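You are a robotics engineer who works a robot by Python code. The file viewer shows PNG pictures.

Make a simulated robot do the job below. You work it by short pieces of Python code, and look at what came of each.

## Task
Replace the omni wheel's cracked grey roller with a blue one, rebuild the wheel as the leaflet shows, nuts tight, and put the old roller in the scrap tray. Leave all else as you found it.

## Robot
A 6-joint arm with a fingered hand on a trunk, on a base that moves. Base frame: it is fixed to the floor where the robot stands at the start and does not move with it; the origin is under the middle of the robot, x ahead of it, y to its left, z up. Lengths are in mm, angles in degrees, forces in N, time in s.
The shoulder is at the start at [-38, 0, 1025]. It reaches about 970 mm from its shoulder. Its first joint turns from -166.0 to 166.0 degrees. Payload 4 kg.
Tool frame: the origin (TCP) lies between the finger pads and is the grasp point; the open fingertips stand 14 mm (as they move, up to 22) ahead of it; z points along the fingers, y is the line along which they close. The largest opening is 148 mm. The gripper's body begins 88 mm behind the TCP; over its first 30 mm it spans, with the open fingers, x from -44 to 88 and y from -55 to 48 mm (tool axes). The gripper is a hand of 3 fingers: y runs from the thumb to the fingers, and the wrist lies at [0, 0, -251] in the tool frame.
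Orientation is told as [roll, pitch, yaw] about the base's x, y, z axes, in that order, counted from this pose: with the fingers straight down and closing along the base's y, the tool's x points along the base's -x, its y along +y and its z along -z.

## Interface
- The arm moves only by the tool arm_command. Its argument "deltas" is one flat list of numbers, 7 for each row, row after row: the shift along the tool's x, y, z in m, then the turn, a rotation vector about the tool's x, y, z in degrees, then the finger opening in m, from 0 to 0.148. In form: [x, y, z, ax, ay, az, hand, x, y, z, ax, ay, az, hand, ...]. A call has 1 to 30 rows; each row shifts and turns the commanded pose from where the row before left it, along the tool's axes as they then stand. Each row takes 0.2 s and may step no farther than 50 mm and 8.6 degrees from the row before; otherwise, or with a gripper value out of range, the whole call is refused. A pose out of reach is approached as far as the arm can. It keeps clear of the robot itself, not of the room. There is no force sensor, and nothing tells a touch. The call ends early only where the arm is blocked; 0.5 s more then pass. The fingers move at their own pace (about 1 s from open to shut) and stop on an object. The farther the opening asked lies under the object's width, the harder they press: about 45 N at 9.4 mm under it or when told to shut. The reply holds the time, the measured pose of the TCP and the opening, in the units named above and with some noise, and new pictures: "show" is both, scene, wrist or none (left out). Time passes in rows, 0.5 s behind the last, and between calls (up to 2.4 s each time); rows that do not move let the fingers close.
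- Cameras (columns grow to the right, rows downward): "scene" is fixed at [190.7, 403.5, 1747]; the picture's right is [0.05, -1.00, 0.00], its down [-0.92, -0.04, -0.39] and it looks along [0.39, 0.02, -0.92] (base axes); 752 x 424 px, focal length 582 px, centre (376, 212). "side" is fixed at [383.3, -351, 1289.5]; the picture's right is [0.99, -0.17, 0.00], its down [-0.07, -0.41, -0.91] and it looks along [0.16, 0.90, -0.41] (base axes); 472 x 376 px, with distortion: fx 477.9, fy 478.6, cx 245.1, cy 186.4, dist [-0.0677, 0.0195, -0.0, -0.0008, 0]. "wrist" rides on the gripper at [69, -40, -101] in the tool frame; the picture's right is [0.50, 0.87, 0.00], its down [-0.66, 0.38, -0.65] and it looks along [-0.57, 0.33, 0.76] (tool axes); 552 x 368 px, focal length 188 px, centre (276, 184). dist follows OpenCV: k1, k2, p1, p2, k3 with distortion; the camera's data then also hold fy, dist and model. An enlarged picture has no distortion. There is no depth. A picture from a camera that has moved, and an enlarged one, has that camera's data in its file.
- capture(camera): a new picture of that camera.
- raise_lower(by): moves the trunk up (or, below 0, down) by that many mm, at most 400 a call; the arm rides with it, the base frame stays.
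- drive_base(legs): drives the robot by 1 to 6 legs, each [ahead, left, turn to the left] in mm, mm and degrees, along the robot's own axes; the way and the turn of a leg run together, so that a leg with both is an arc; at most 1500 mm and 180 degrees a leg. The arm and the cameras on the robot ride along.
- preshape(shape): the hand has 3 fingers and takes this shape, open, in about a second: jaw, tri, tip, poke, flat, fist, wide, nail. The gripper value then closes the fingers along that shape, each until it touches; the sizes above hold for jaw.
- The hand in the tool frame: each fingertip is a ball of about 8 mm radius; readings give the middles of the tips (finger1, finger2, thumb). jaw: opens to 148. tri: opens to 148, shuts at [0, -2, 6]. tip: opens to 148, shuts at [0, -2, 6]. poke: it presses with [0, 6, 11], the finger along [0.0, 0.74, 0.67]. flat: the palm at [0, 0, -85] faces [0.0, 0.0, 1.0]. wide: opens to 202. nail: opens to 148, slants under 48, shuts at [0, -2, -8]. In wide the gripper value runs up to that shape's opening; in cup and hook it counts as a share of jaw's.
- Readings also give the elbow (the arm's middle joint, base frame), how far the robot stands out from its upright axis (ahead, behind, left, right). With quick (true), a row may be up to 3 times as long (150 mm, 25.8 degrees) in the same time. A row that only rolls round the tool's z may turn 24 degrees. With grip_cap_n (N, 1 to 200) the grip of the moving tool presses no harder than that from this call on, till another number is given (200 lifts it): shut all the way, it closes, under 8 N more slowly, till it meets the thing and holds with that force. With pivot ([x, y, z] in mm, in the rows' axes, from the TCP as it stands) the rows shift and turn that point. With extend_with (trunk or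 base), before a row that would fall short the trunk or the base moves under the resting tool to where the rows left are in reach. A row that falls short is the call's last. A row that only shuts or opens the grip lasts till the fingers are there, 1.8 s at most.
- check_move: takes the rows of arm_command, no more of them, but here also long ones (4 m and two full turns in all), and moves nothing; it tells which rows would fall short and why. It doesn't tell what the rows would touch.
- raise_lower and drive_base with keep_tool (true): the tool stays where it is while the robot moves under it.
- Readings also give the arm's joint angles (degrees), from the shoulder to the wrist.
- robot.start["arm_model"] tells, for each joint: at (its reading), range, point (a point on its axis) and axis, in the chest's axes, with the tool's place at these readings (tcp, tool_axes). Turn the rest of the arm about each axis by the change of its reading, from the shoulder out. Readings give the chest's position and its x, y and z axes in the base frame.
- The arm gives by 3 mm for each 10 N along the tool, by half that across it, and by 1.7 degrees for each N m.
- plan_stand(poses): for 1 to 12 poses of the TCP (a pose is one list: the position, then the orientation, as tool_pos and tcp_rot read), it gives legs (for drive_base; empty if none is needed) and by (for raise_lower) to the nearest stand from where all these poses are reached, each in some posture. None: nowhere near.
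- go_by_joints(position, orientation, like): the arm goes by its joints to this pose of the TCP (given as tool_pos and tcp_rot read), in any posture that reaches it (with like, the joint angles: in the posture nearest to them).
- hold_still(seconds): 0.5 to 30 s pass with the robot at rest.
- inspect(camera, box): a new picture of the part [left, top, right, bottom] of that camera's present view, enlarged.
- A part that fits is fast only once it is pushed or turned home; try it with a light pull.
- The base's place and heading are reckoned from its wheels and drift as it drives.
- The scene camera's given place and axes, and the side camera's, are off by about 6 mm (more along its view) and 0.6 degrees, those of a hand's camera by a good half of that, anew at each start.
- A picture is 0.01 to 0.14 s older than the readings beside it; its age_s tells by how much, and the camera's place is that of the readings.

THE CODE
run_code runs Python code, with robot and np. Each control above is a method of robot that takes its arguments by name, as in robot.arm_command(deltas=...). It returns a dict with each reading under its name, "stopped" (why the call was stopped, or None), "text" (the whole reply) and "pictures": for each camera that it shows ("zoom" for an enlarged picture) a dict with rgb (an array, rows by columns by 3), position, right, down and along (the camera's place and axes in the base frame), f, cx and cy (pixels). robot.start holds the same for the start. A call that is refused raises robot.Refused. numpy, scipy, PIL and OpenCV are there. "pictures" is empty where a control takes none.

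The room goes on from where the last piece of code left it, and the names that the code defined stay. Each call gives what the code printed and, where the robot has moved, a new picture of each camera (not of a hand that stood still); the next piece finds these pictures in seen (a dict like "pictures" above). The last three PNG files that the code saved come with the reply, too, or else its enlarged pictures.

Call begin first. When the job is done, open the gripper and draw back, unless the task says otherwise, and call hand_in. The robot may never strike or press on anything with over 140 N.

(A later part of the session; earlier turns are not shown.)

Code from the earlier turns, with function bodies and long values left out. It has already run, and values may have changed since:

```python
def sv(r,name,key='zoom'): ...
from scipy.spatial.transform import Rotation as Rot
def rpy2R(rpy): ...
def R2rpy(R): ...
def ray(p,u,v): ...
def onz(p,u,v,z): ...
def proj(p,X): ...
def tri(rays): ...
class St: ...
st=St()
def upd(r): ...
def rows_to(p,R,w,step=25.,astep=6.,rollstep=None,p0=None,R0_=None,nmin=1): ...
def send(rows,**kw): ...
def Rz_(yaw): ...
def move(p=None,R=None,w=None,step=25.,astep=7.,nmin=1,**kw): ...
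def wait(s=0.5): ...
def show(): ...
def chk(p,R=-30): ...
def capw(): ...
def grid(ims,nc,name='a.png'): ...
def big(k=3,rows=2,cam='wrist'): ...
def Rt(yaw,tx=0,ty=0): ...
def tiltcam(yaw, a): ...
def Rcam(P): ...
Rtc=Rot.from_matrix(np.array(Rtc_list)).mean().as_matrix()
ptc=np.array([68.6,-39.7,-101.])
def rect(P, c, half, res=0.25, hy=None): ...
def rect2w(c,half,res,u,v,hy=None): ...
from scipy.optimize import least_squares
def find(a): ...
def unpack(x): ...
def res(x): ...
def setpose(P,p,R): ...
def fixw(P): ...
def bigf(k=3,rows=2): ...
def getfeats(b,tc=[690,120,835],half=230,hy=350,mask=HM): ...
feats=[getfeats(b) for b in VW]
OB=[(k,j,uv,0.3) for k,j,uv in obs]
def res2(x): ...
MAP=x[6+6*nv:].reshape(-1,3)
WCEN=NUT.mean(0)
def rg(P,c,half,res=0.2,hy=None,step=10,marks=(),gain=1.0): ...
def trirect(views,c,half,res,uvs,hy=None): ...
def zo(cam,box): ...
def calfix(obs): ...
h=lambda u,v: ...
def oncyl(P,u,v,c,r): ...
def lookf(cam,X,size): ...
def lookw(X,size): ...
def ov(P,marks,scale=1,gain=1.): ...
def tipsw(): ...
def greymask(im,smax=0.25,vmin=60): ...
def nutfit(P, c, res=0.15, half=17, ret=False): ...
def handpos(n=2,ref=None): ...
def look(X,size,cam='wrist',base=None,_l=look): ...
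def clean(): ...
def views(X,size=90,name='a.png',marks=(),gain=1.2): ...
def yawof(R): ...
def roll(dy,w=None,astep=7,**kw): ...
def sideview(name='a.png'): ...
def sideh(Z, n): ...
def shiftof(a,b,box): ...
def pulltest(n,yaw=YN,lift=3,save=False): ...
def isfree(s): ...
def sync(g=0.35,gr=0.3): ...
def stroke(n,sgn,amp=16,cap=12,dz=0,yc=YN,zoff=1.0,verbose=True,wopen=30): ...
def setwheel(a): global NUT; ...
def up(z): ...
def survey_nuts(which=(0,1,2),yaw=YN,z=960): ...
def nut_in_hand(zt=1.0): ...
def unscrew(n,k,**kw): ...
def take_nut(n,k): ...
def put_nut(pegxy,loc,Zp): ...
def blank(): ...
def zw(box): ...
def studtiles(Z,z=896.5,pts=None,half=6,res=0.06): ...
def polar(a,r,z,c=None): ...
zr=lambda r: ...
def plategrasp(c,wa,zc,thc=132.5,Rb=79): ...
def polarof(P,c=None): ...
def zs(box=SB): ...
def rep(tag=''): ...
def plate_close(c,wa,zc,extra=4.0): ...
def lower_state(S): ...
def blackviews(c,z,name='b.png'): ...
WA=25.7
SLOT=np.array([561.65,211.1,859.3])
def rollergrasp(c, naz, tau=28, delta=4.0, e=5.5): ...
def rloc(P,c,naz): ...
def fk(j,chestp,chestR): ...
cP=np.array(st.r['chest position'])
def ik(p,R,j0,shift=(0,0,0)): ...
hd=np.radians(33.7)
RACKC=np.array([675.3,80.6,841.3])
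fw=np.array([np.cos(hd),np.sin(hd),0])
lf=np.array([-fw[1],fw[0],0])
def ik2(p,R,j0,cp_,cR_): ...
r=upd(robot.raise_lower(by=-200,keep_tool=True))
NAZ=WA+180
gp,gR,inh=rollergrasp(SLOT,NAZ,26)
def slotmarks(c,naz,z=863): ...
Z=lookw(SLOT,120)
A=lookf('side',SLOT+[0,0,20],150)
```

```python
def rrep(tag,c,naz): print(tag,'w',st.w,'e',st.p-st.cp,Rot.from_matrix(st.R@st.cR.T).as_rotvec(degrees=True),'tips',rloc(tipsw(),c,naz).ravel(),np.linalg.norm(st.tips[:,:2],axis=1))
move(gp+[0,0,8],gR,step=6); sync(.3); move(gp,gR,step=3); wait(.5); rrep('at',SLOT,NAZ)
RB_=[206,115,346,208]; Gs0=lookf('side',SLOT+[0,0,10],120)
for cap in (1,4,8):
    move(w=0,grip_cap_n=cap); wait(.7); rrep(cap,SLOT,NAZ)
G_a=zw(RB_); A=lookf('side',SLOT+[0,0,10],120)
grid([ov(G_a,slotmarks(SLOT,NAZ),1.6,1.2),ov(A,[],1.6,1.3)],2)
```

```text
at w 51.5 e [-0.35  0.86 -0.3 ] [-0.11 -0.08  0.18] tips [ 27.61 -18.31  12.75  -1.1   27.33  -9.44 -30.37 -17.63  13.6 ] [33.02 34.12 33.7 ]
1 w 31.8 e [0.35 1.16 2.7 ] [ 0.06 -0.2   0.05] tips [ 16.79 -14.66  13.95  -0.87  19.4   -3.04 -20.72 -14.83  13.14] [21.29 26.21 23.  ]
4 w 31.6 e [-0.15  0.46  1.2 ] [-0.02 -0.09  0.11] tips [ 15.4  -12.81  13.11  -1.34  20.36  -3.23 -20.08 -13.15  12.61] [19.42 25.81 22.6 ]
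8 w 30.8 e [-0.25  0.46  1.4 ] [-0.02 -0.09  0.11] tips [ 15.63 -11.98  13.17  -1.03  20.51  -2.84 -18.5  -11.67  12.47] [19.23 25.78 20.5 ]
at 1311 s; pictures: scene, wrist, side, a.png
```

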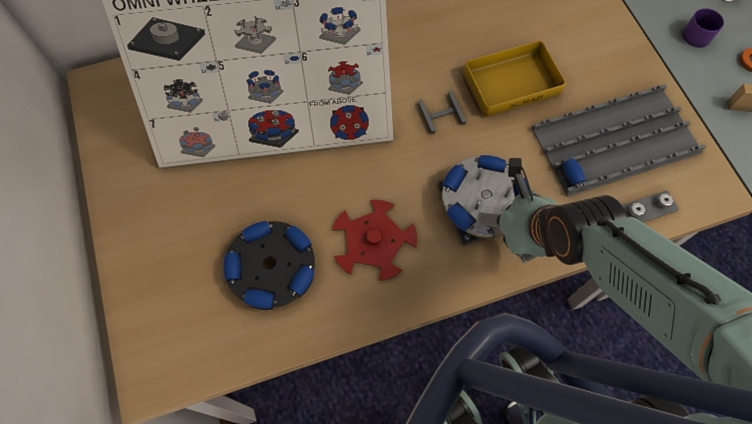

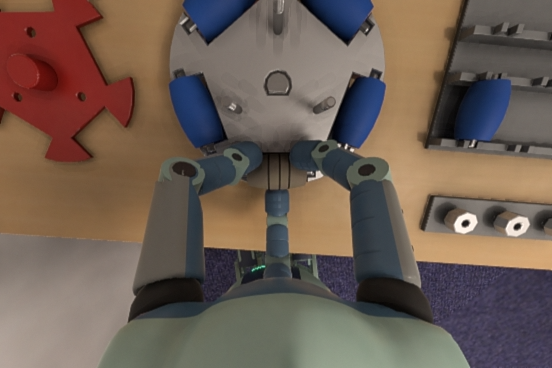

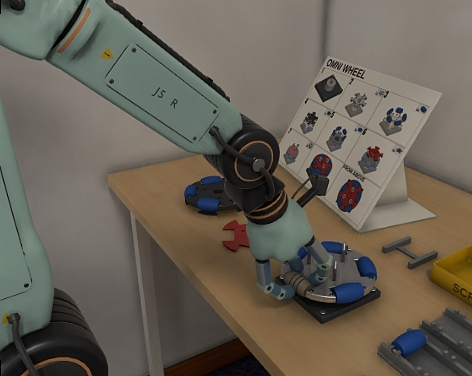

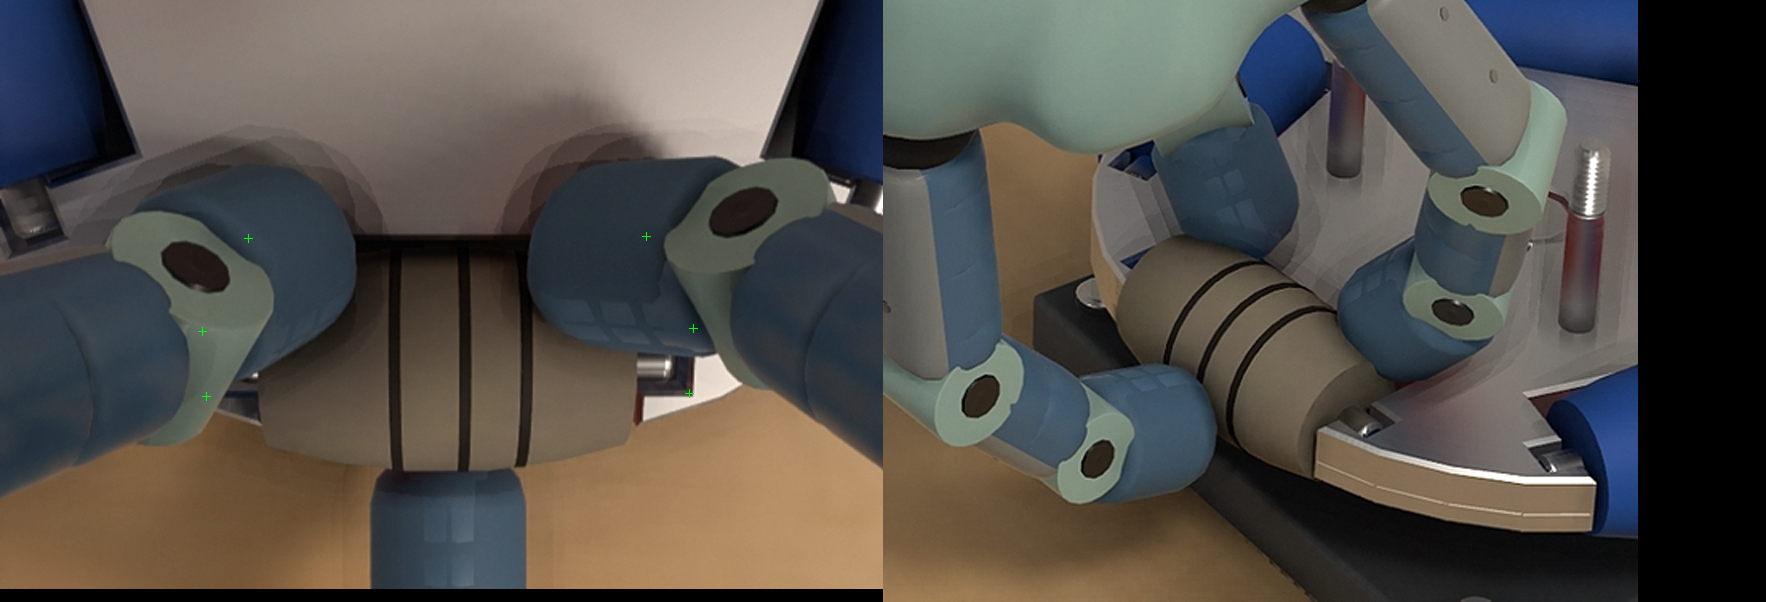

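```python
ims=[]; move(w=0,grip_cap_n=10); grey_pick=(st.cp.copy(),st.cR.copy()); G_a=zw(RB_)
for i in range(5):
    move(st.cp+[0,0,2.5],step=1.25); G_b=zw(RB_); S=zs()
    print(i,'in hand',shiftof(G_a['rgb'],G_b['rgb'],(230,235,400,305)),'plate',lower_state(S)); rrep('',SLOT+[0,0,2.5*(i+1)],NAZ)
A=lookf('side',SLOT+[0,0,10],120)
grid([ov(G_b,[],1.6,1.2),ov(A,[],1.6,1.3)],2)
```

```text
0 in hand (-1, -1, 0.94) plate ((3, 0, 0.85), (2, -1, 1.0))
 w 29.9 e [ 1.05 -1.64  0.1 ] [-0.02 -0.09  0.11] tips [ 18.08 -12.24  11.87   1.43  20.25  -4.14 -15.61 -11.62  11.24] [19.23 25.78 20.  ]
1 in hand (-3, -6, 0.91) plate ((4, 0, 0.83), (2, -1, 1.0))
 w 29.5 e [0.25 0.76 0.4 ] [-0.02 -0.09  0.11] tips [ 15.42 -11.73  11.43  -0.73  18.4   -3.76 -16.85 -11.13  11.81] [18.54 24.36 18.6 ]
2 in hand (-8, -11, 0.88) plate ((1, -1, 0.83), (1, -1, 1.0))
 w 29.9 e [-0.35 -0.74  0.4 ] [-0.02 -0.09  0.11] tips [ 15.66 -11.34  13.27   0.36  19.59  -3.76 -15.63 -10.24  11.28] [18.66 24.36 18.5 ]
3 in hand (-14, -13, 0.82) plate ((0, -1, 0.83), (1, -1, 1.0))
 w 29.5 e [ 1.15 -0.04  0.7 ] [-0.02 -0.09  0.11] tips [ 14.81 -13.16  12.54   0.43  17.94  -3.24 -15.61 -11.89  11.58] [17.78 24.27 18.5 ]
4 in hand (-23, -14, 0.67) plate ((-1, -1, 0.81), (0, -1, 1.0))
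 w 26.8 e [1.35 0.76 0.2 ] [-0.02 -0.09  0.11] tips [ 13.26 -13.92  12.49  -1.84  15.73  -2.69 -12.83 -10.81  10.96] [17.31 22.37 14.8 ]
at 1315 s; pictures: scene, wrist, side, a.png
```

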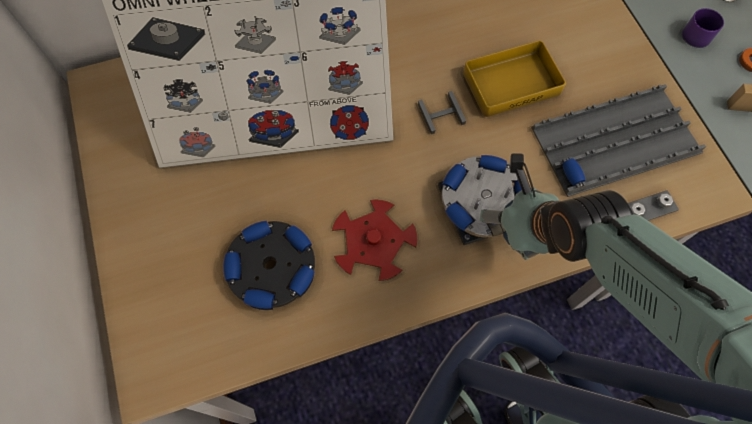

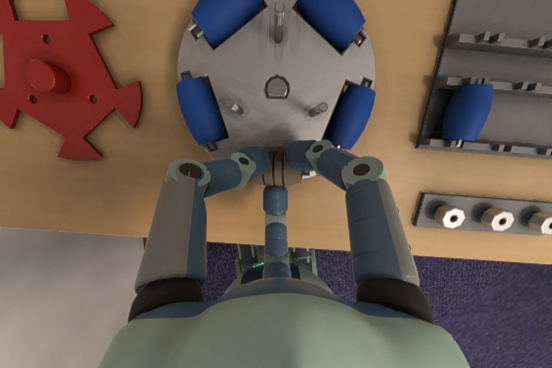

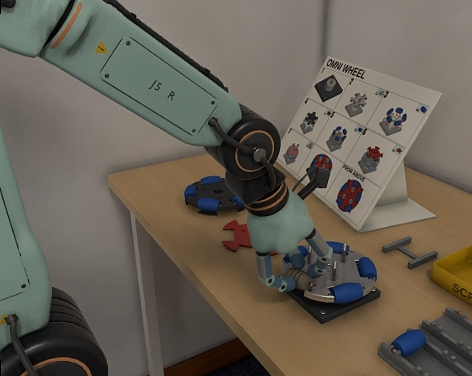

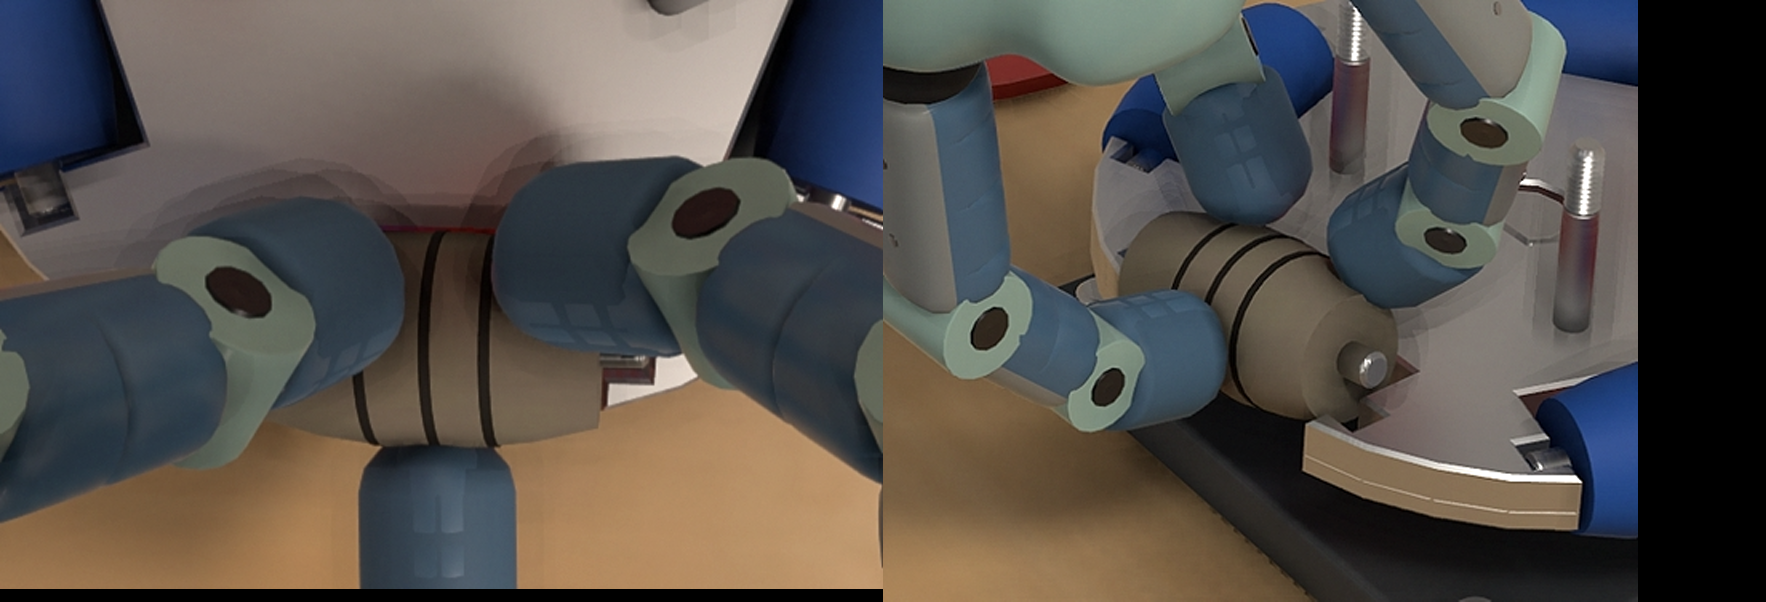

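```python
ims=[]
for i in range(4):
    move(st.cp+[0,0,-2],step=1); rrep(i,SLOT,NAZ); ims.append(lookf('side',SLOT+[0,0,10],100))
G_b=zw(RB_)
grid([ov(a,[],1,1.3) for a in ims]+[G_b],3)
```

```text
0 w 26.6 e [0.65 1.06 0.5 ] [-0.02 -0.09  0.11] tips [ 10.68 -12.63  23.34  -2.41  16.23   8.11 -13.71  -9.01  23.24] [15.34 22.37 14.81]
1 w 27.0 e [1.15 0.46 2.2 ] [-0.02 -0.09  0.11] tips [ 11.43 -12.82  23.04  -1.65  16.04   7.81 -12.95  -9.2   22.94] [15.34 22.37 14.81]
2 w 27.7 e [ 0.35 -0.64  1.5 ] [-0.03 -0.19  0.01] tips [ 12.1  -11.6   20.37  -2.06  17.29   5.27 -12.29  -8.02  20.24] [15.34 22.45 14.81]
3 w 28.6 e [-0.15 -0.14  2.6 ] [-0.12 -0.18  0.08] tips [ 11.18 -10.75  20.28  -2.24  18.13   5.54 -13.78  -9.2   19.57] [15.02 22.43 16.2 ]
at 1318 s; pictures: scene, wrist, side, a.png
```

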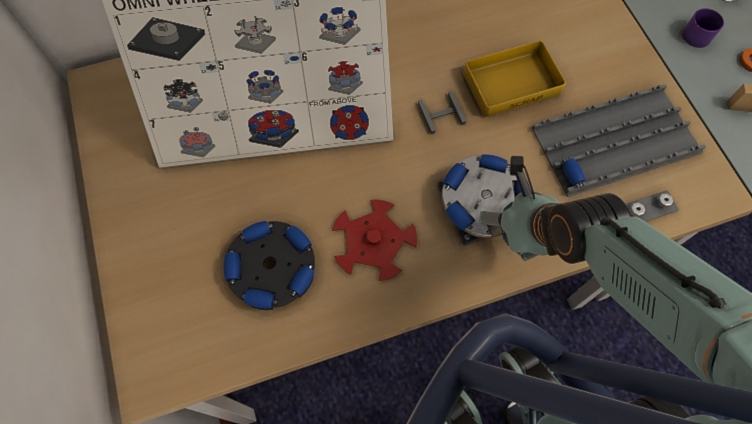

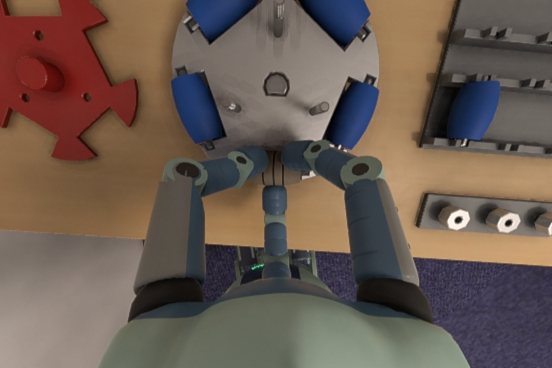

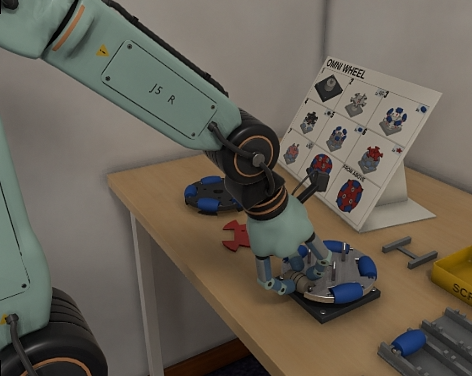

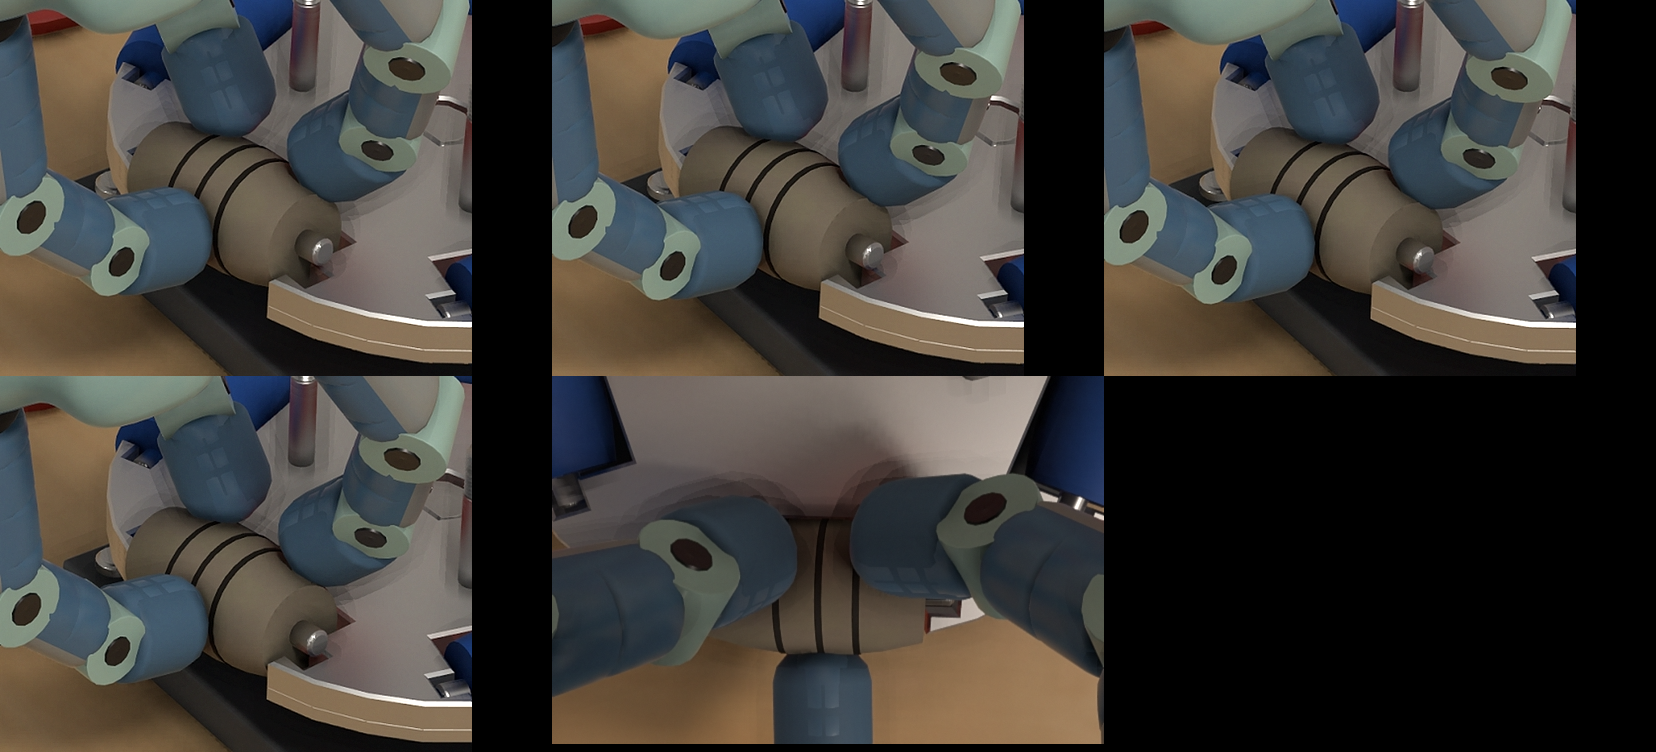

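```python
move(st.cp+[0,0,-2],step=1); A0=lookf('side',SLOT+[0,0,10],100); move(w=52); wait(.7); rrep('open',SLOT,NAZ); sync(.5)
move(gp+[0,0,30],gR,step=6); wait(.5); sync()
Z=lookw(SLOT,120); A=lookf('side',SLOT+[0,0,10],100)
grid([ov(A0,[],1.2,1.3),ov(A,[],1.2,1.3),ov(Z,slotmarks(SLOT,NAZ),1.2,1.2)],3)
```

```text
open w 52.3 e [ 0.95 -0.44 -0.2 ] [-0.02 -0.09  0.11] tips [ 29.44 -19.32  15.65   0.68  27.23  -7.23 -28.71 -18.51  15.37] [33.35 34.75 33.71]
at 1323 s; pictures: scene, wrist, side, a.png
```

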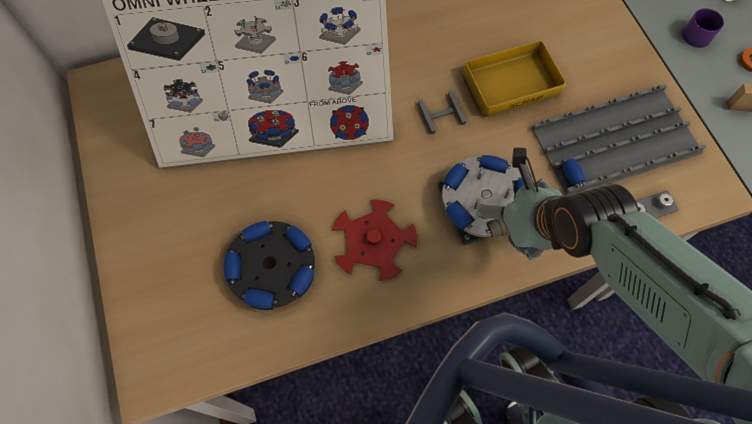

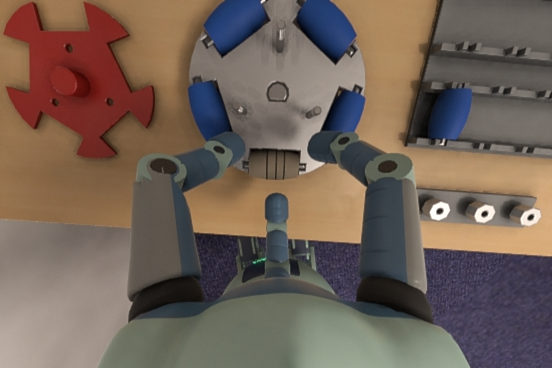

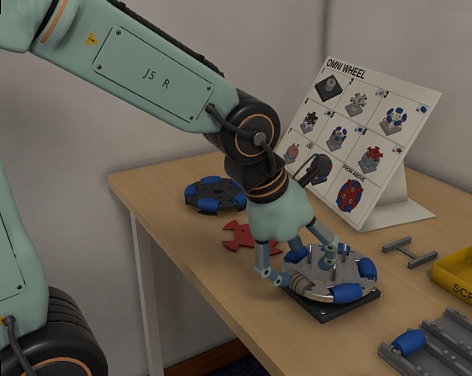

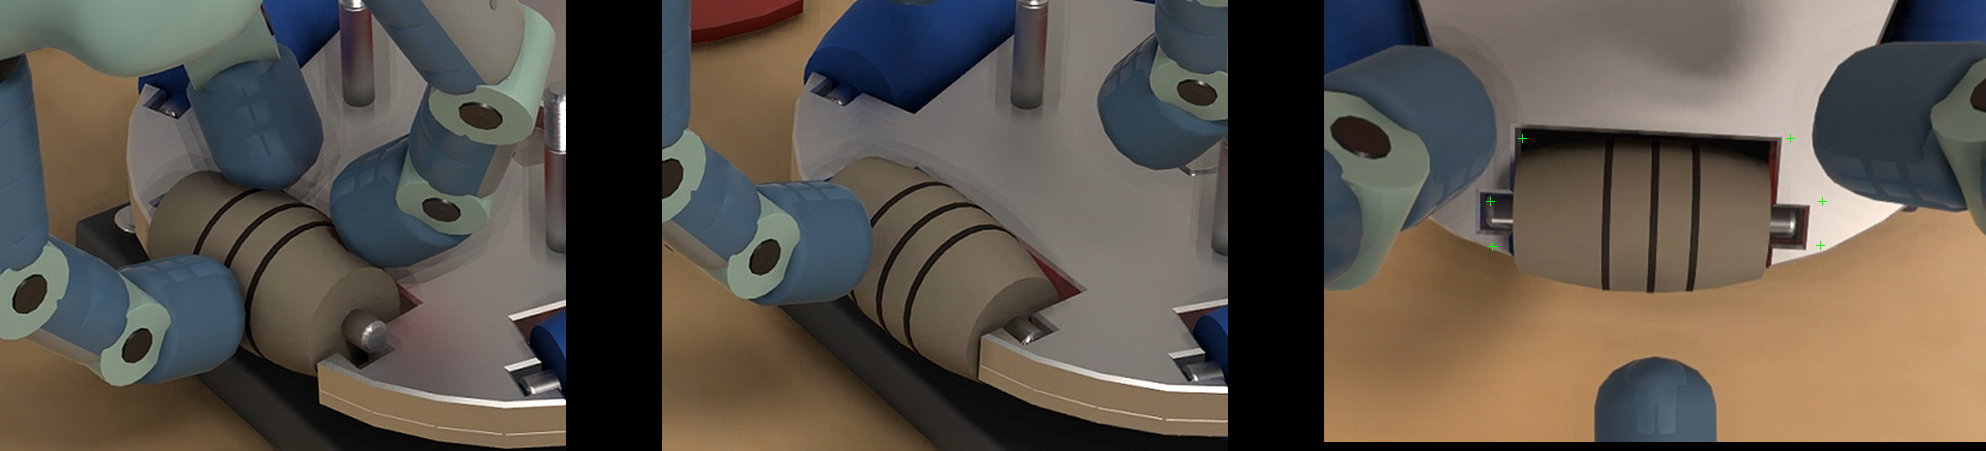

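```python
cP=np.array(st.r['chest position']); cRm=np.array(st.r['chest axes']).T
for tau in (42,46):
  p,R,inh=rollergrasp(SLOT,203.3,tau,0,5)
  for back,left,dz in ((0,0,-60),(80,0,-60),(130,0,-60),(180,0,-60),(130,0,0),(80,-80,-60),(60,80,-60)):
    pit=13.2-dz*0.03; Rc=Rot.from_euler('yz',[pit,33.7],degrees=True).as_matrix(); cp_=cP-fw*back+lf*left+[0,0,dz]
    pr,Rr,_=rollergrasp(RACKC,291,20,0,5)
    print(tau,(back,left,dz),ik2(p,R,[9,0,0,135,0,20,110],cp_,Rc)[0],ik2(p-R[:,2]*40,R,[9,0,0,135,0,20,110],cp_,Rc)[0],ik2(p+[0,0,60],R,[9,0,0,135,0,20,110],cp_,Rc)[0],ik2(pr,Rr,[30,10,0,115,20,40,0],cp_,Rc))
```

```text
42 (0, 0, -60) [ 11. -37. 147.   8.  14. 114.] [ 11. -45. 146.   6.  22. 116.] [  12. -284.  245.    9.  161.  130.] (array([ 46.,   7.,  98.,  28.,  78., -13.]), np.float64(0.0))
42 (80, 0, -60) [  7. -23. 136.  -7.  11. 130.] [  7. -30. 136.  -5.  17. 129.] [  7. -28. 129.  -2.  22. 126.] (array([40., 16., 83., 28., 80., -4.]), np.float64(0.0))
42 (130, 0, -60) [  6. -16. 128. -12.  11. 136.] [  5. -22. 129.  -9.  16. 134.] [  6. -20. 122.  -5.  22. 129.] (array([36., 22., 72., 27., 83.,  1.]), np.float64(0.0))
42 (180, 0, -60) [  5.  -9. 120. -14.  13. 139.] [  4. -15. 121. -11.  17. 136.] [  5. -13. 114.  -7.  22. 132.] (array([33., 30., 57., 27., 88.,  7.]), np.float64(0.0))
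42 (130, 0, 0) [  5.  -8. 133.  81.  -3.  43.] [  5. -15. 135. 147.  -6. -22.] [  5. -14. 128. -13.  11. 137.] (array([35., 26., 78., 27., 75., -1.]), np.float64(0.0))
42 (80, -80, -60) [-14. -23. 135. -57.  22. 191.] [-18. -29. 136. -50.  29. 184.] [-15. -27. 128. -41.  30. 173.] (array([32.,  8., 93., 28., 75.,  2.]), np.float64(0.0))
42 (60, 80, -60) [ 28. -22. 136.  57.  20.  57.] [  31.  -29.  136. -131.  -26.  244.] [  30.  -27.  129. -140.  -29.  254.] (array([ 48.,  23.,  74.,  27.,  86., -10.]), np.float64(0.0))
46 (0, 0, -60) [ 10. -38. 150.  11.   8. 111.] [ 11. -47. 149.   7.  17. 115.] [  12. -283.  242.    8.  160.  129.] (array([ 46.,   7.,  98.,  28.,  78., -13.]), np.float64(0.0))
46 (80, 0, -60) [  6. -24. 139. 158.  -5. -34.] [  6. -32. 140. -11.  11. 135.] [  7. -29. 132.  -5.  16. 128.] (array([40., 16., 83., 28., 80., -4.]), np.float64(0.0))
46 (130, 0, -60) [  5. -17. 131. -32.   5. 157.] [  5. -24. 133. -19.  10. 143.] [  6. -21. 125.  -9.  16. 134.] (array([36., 22., 72., 27., 83.,  1.]), np.float64(0.0))
46 (180, 0, -60) [  4. -10. 123. 148.  -7. -23.] [  4. -16. 125. -22.  11. 147.] [  5. -14. 117. -12.  16. 137.] (array([33., 30., 57., 27., 88.,  7.]), np.float64(0.0))
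46 (130, 0, 0) [  5.  -8. 136.  25.  -8. 100.] [  4. -16. 139.  58.  -4.  67.] [  5. -15. 132. -35.   5. 160.] (array([35., 26., 78., 27., 75., -1.]), np.float64(0.0))
46 (80, -80, -60) [-15. -23. 138. -74.  21. 208.] [-19. -30. 139. -63.  27. 198.] [-16. -28. 132. -52.  28. 184.] (array([32.,  8., 93., 28., 75.,  2.]), np.float64(0.0))
46 (60, 80, -60) [ 29. -23. 139.  76.  18.  38.] [  32.  -30.  140. -118.  -23.  231.] [  31.  -28.  132. -129.  -25.  244.] (array([ 48.,  23.,  74.,  27.,  86., -10.]), np.float64(0.0))
at 1323 s; pictures: none, as the robot has not moved
```

```python
move(gp+[0,0,90],gR); move([620,200,1000],-150,w=148); wait(.5)
st.T=np.eye(3); st.t=np.zeros(3)
def upd(r):
    st.r=r; st.p=st.T@np.array(r['tool_pos'])+st.t; st.R=st.T@rpy2R(r['tcp_rot']); st.w=r['grip_width']; st.tips=np.array(r['fingertips']); st.j=r['joint angles']; return r
def fixw(P):
    R=Rot.from_matrix(st.T@Rcam(P)@Rtc.T).as_matrix(); pb=st.T@P['position']+st.t-R@ptc
    p=0.25*pb+0.35*st.p+0.4*st.cp if np.linalg.norm(st.p-st.cp)<2.0 else 0.4*pb+0.6*st.p
    return setpose(P,p,R)
MD=[];MI=[]
for k,j,uv,s in OB:
    if j<3 or np.linalg.norm(MAP[j][:2]-WCEN[:2])<95: continue
    i=np.argmin(np.linalg.norm(feats[k][0]-uv,axis=1)); MD.append(feats[k][1][i]); MI.append(j)
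MD=np.array(MD); MI=np.array(MI); print(len(MD),len(set(MI)))
def relocate(views,apply=True):
    ob=[]
    for b in views:
        uv,de,_=getfeats(b); pr=proj(b,MAP); c=0
        for j in set(MI):
            if (MAP[j]-b['position'])@b['along']<30: continue
            near=np.where(np.linalg.norm(uv-pr[j],axis=1)<25)[0]
            if len(near)==0: continue
            d=np.linalg.norm(de[near][:,None]-MD[MI==j][None],axis=2).min(1); i=np.argmin(d)
            if d[i]<220: ob.append((b,MAP[j],uv[near[i]])); c+=1
        print('matches',c)
    c0=np.array([680,100,840.])
    def f(x):
        Q=Rot.from_rotvec([0,0,x[3]],degrees=True).as_matrix()
        return np.concatenate([proj(b,Q.T@(X-c0-x[:3])+c0)[0]-uv for b,X,uv in ob])
    s=least_squares(f,np.zeros(4),loss='cauchy',f_scale=3); s=least_squares(f,s.x,loss='cauchy',f_scale=1.0); x=s.x
    print('correction',x,'median px',np.median(np.abs(s.fun)))
    if apply:
        Q=Rot.from_rotvec([0,0,x[3]],degrees=True).as_matrix(); g=lambda p:Q@(p-c0)+c0+x[:3]
        st.t=g(st.t); st.T=Q@st.T; st.cp=g(st.cp); st.cR=Q@st.cR; upd(st.r)
    return x
upd(robot.raise_lower(by=-55,keep_tool=True)); r=upd(robot.drive_base(legs=[[-60,80,0]],keep_tool=True)); print(r['text'])
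wait(1); sync(1,1)
def reloc_views():
    vs=[]
    for p,y in (([640,200,1000],-120),([660,110,980],-100),([660,110,990],-60),([660,150,1000],-165)):
        move(p,y,w=148,astep=8); wait(.7); sync(); vs.append(bigf())
    return vs
RLV=reloc_views(); x=relocate(RLV); blank()
```

```text
550 131
time: 1330.6
tool_pos: [621.2, 201.3, 1000.0]
tcp_rot: [-0.3, -0.1, -150.1]
grip_width: 148.0
shape: jaw
fingertips: [[71.5, 40.8, 6.4], [-71.6, 41.6, 6.3], [0.3, -82.7, 6.6]]
joint angles: [27.3, 3.6, 0.0, 73.7, 6.6, 90.4, 67.1]
elbow: [276.3, 154.5, 1211.5]
trunk travel left (down, up): [-20.0, 297.0]
robot x, y, heading: [153.0, 106.2, 33.8]
stands out: [536.0, 310.0, 381.0, 260.0]
chest position: [120.9, 81.2, 871.5]
chest axes: [[0.8072, 0.5379, -0.2431], [-0.5545, 0.8322, 0.0003], [0.2024, 0.1346, 0.97]]
matches 40
matches 42
matches 36
matches 17
correction [-0.4   0.26  0.02 -0.06] median px 0.6334566439743412
at 1342 s; pictures: scene, wrist, side, z1.png
```

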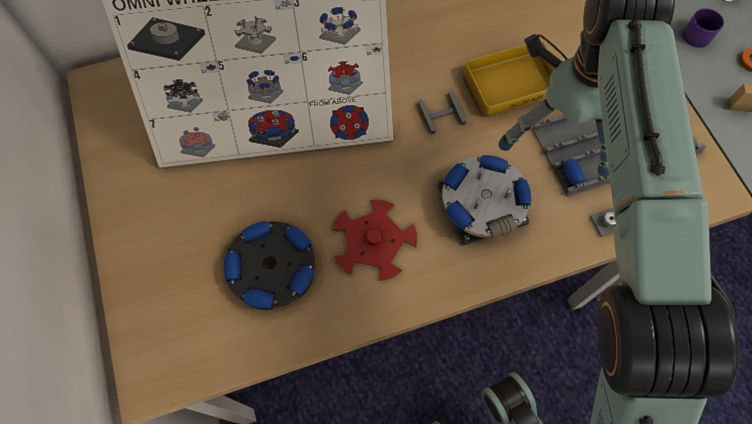

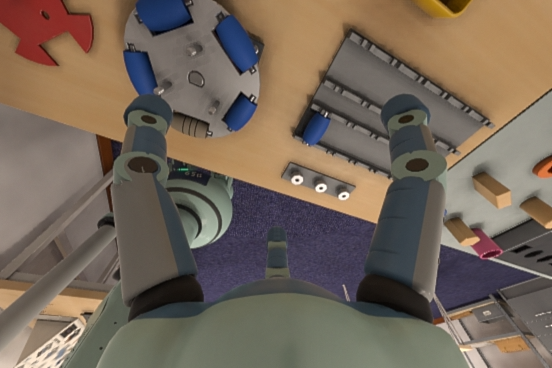

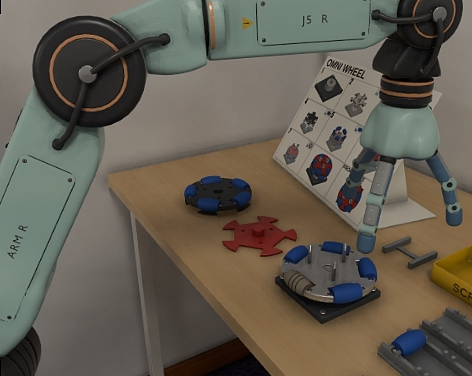

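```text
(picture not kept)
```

```python
WA=23.3; NAZ=WA+180; SLOT=polar(NAZ,61,859.3); TAU=44
gp,gR,inh=rollergrasp(SLOT,NAZ,TAU,0,5); hov=gp-gR[:,2]*35
move([600,220,1000],Rz_(NAZ-30),w=54); print(chk(hov+[0,0,50],gR),chk(gp,gR))
move(hov+[0,0,50],gR,astep=5); wait(1); sync(); move(hov,gR,step=8); wait(.5); sync(); show()
def slotview(name='a.png'):
    Z=lookw(SLOT,110); A=lookf('side',SLOT+[0,0,10],130)
    grid([rg(Z,[SLOT[0],SLOT[1],863],36,0.1,step=5,marks=slotmarks(SLOT,NAZ),gain=1.2),ov(A,[],1.6,1.3)],2,name); return Z
Z=slotview()
```

```text
every row is in reach every row is in reach
t 1348.6 p [536.22 202.12 893.32] rpy [-25.6, 36.6, 164.6] err [-1.09 -0.79  0.68] [-0.02  0.28 -0.08] w 53.4 j [32.3, -29.1, 0.0, 140.5, 57.5, 24.0, 54.5]
at 1349 s; pictures: scene, wrist, side, a.png
```

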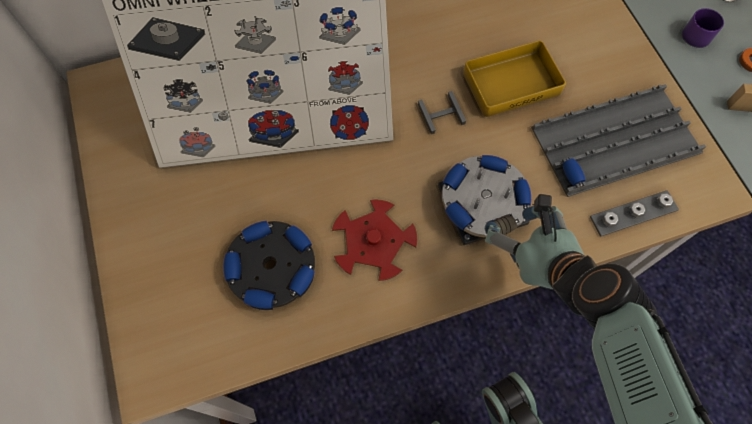

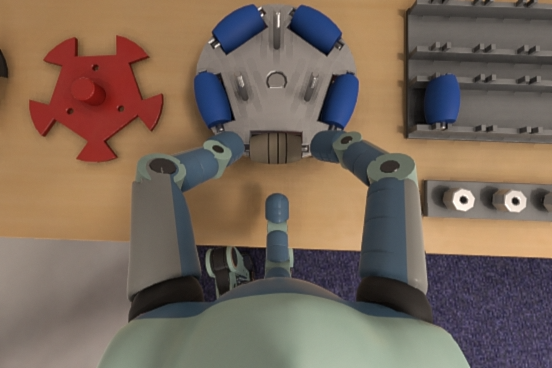

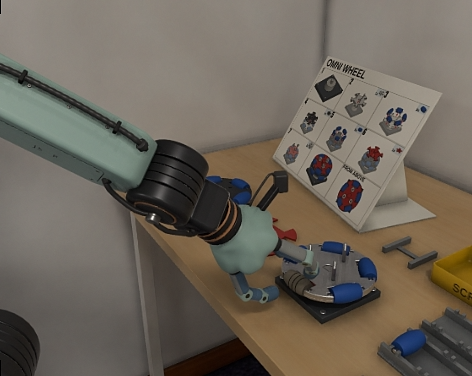

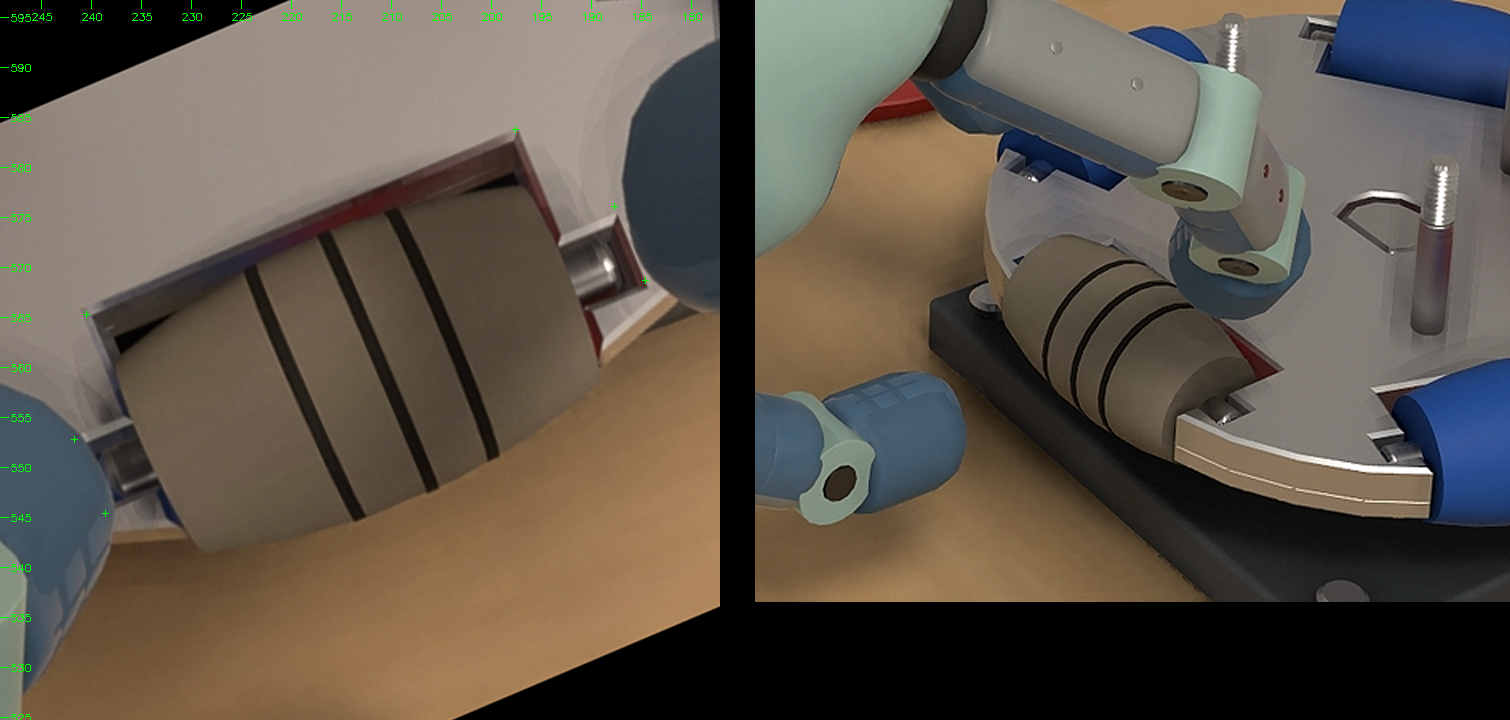

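```python
WA=22.8; NAZ=WA+180; SLOT=SLOT+[-0.1,-0.1,0]
gp,gR,inh=rollergrasp(SLOT,NAZ,TAU,0,5)
move(gp-gR[:,2]*10,gR,step=6); sync(.3); move(gp,gR,step=3); wait(.5); rrep('at',SLOT,NAZ)
for cap in (1,3,5):
    move(w=0,grip_cap_n=cap); wait(.7); rrep(cap,SLOT,NAZ)
G_a=zw(RB_); A=lookf('side',SLOT+[0,0,5],110)
grid([ov(G_a,slotmarks(SLOT,NAZ),1.6,1.2),ov(A,[],1.6,1.3)],2)
```

```text
at w 53.4 e [-0.1  -0.27  0.83] [-0.09 -0.1  -0.06] tips [ 31.49 -15.8   16.53   0.87  21.34 -20.62 -30.93 -16.28  16.66] [35.79 35.12 35.9 ]
1 w 34.2 e [-0.1  -0.27  0.93] [-0.01 -0.12  0.1 ] tips [ 22.48 -12.95  13.63   0.22  15.59 -14.29 -21.52 -11.87  13.46] [25.92 26.66 25.  ]
3 w 32.3 e [ 0.    0.83 -0.07] [-0.01 -0.12  0.1 ] tips [ 18.86 -13.11  11.87  -0.34  14.55 -14.51 -22.25 -12.54  11.77] [23.26 25.74 24.6 ]
5 w 33.3 e [ 0.2   0.93 -0.27] [-0.01 -0.12  0.1 ] tips [ 18.93 -11.53  12.29  -0.35  14.33 -14.71 -21.09 -12.15  11.39] [22.88 25.74 23.3 ]
at 1356 s; pictures: scene, wrist, side, a.png
```

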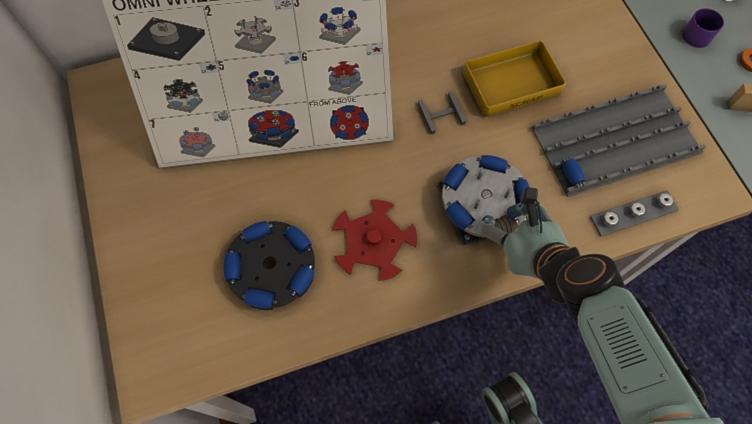

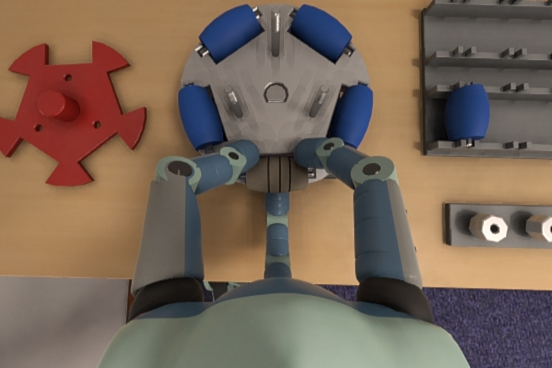

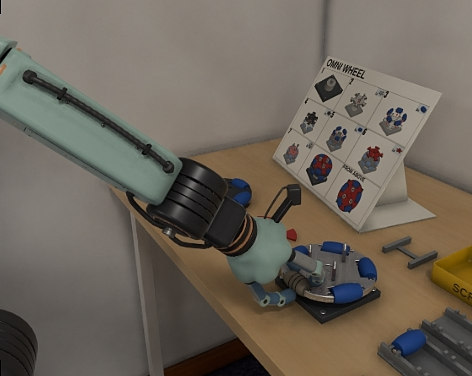

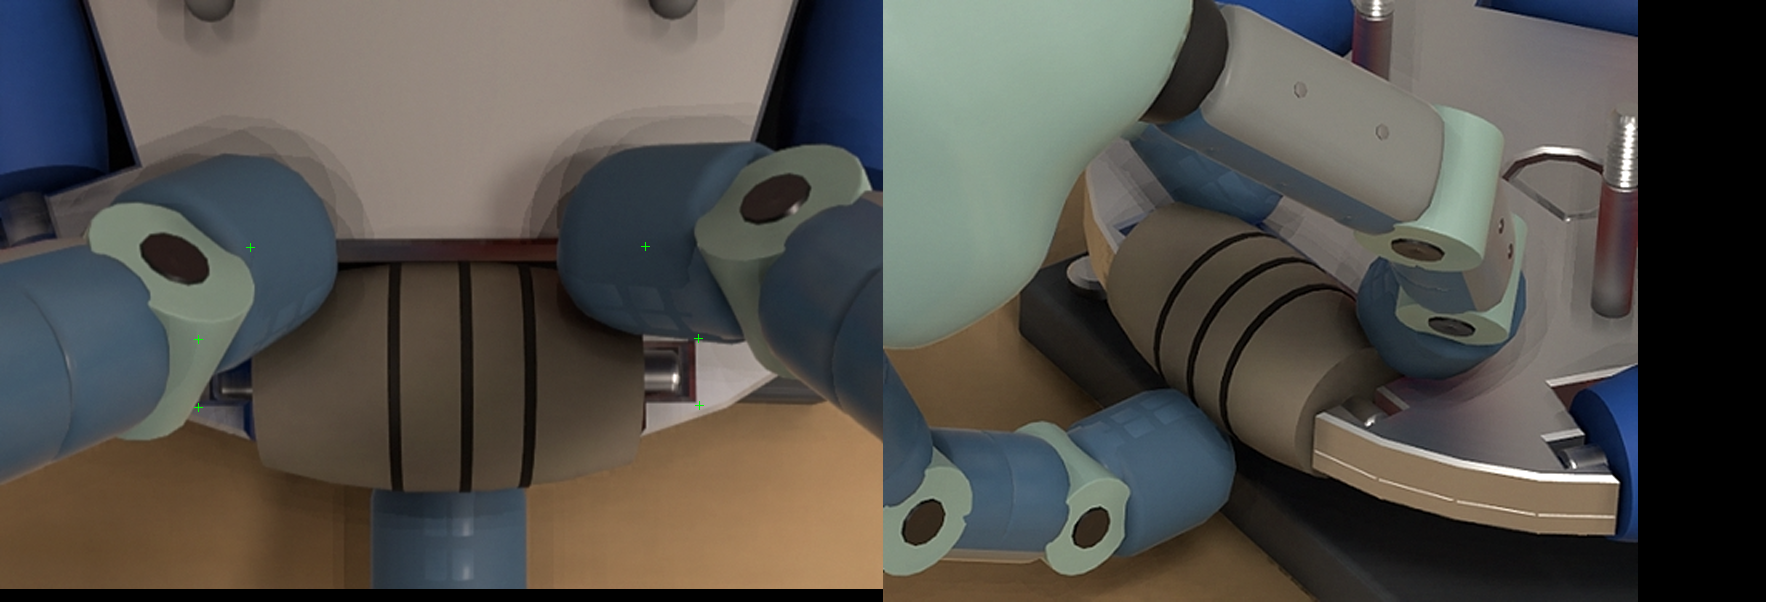

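```python
nv=np.array([np.cos(np.radians(NAZ)),np.sin(np.radians(NAZ)),0]); grey_pick=(st.cp.copy(),st.cR.copy()); z0=st.cp[2]
move(st.cp-nv*0.5); ims=[]
for i in range(8):
    move(st.cp+[0,0,2.5],step=1.25); G_b=zw(RB_); s=shiftof(G_a['rgb'],G_b['rgb'],(225,215,350,295))
    print(i,'in hand',s); rrep('',SLOT+[0,0,st.cp[2]-z0],NAZ)
    if max(abs(s[0]),abs(s[1]))>9: break
A=lookf('side',SLOT+[0,0,15],110)
grid([ov(G_b,[],1.6,1.2),ov(A,[],1.6,1.3)],2)
```

```text
0 in hand (1, -1, 0.99)
 w 33.6 e [ 1.04  0.84 -0.27] [-0.09 -0.1  -0.06] tips [ 19.49 -14.63  12.06   0.04  13.11 -14.69 -21.21 -12.56  11.75] [23.61 25.74 23.61]
1 in hand (1, -1, 0.99)
 w 33.3 e [ 0.84  0.64 -0.27] [-0.09 -0.1   0.04] tips [ 19.57 -14.4   12.06   0.17  13.37 -14.69 -21.12 -12.26  11.75] [23.61 25.74 23.61]
2 in hand (1, -1, 0.99)
 w 33.3 e [ 1.74  0.84 -0.37] [0.04 0.07 0.1 ] tips [ 19.74 -15.34  11.87   0.28  12.51 -14.77 -20.95 -13.15  11.69] [23.61 25.74 23.61]
3 in hand (-1, 0, 1.0)
 w 34.5 e [ 0.94  0.84 -0.87] [0.04 0.07 0.1 ] tips [ 19.9  -13.56  11.9   -1.12  12.81 -14.98 -21.85 -12.76  11.66] [23.81 25.24 24.41]
4 in hand (-1, 0, 1.0)
 w 34.5 e [ 0.84 -0.26  0.33] [-0.09 -0.1  -0.06] tips [ 20.34 -12.8   13.16  -0.11  13.28 -13.81 -20.86 -12.29  12.82] [23.26 25.24 24.41]
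5 in hand (-1, -1, 1.0)
 w 34.5 e [ 0.14  0.04 -0.17] [-0.09 -0.1   0.04] tips [ 19.77 -12.3   12.66  -0.63  13.81 -14.31 -21.43 -11.72  12.32] [23.26 25.24 24.41]
6 in hand (0, 0, 0.99)
 w 34.3 e [ 0.94 -0.46  0.83] [-0.09 -0.1  -0.06] tips [ 20.57 -12.81  13.66   0.42  13.52 -13.14 -20.64 -12.3   13.32] [23.26 25.29 24.41]
7 in hand (0, 0, 0.99)
 w 34.3 e [0.84 0.24 0.93] [-0.09 -0.1   0.04] tips [ 19.86 -13.03  13.76  -0.24  13.34 -13.04 -21.34 -12.44  13.42] [23.26 25.29 24.41]
at 1362 s; pictures: scene, wrist, side, a.png
```

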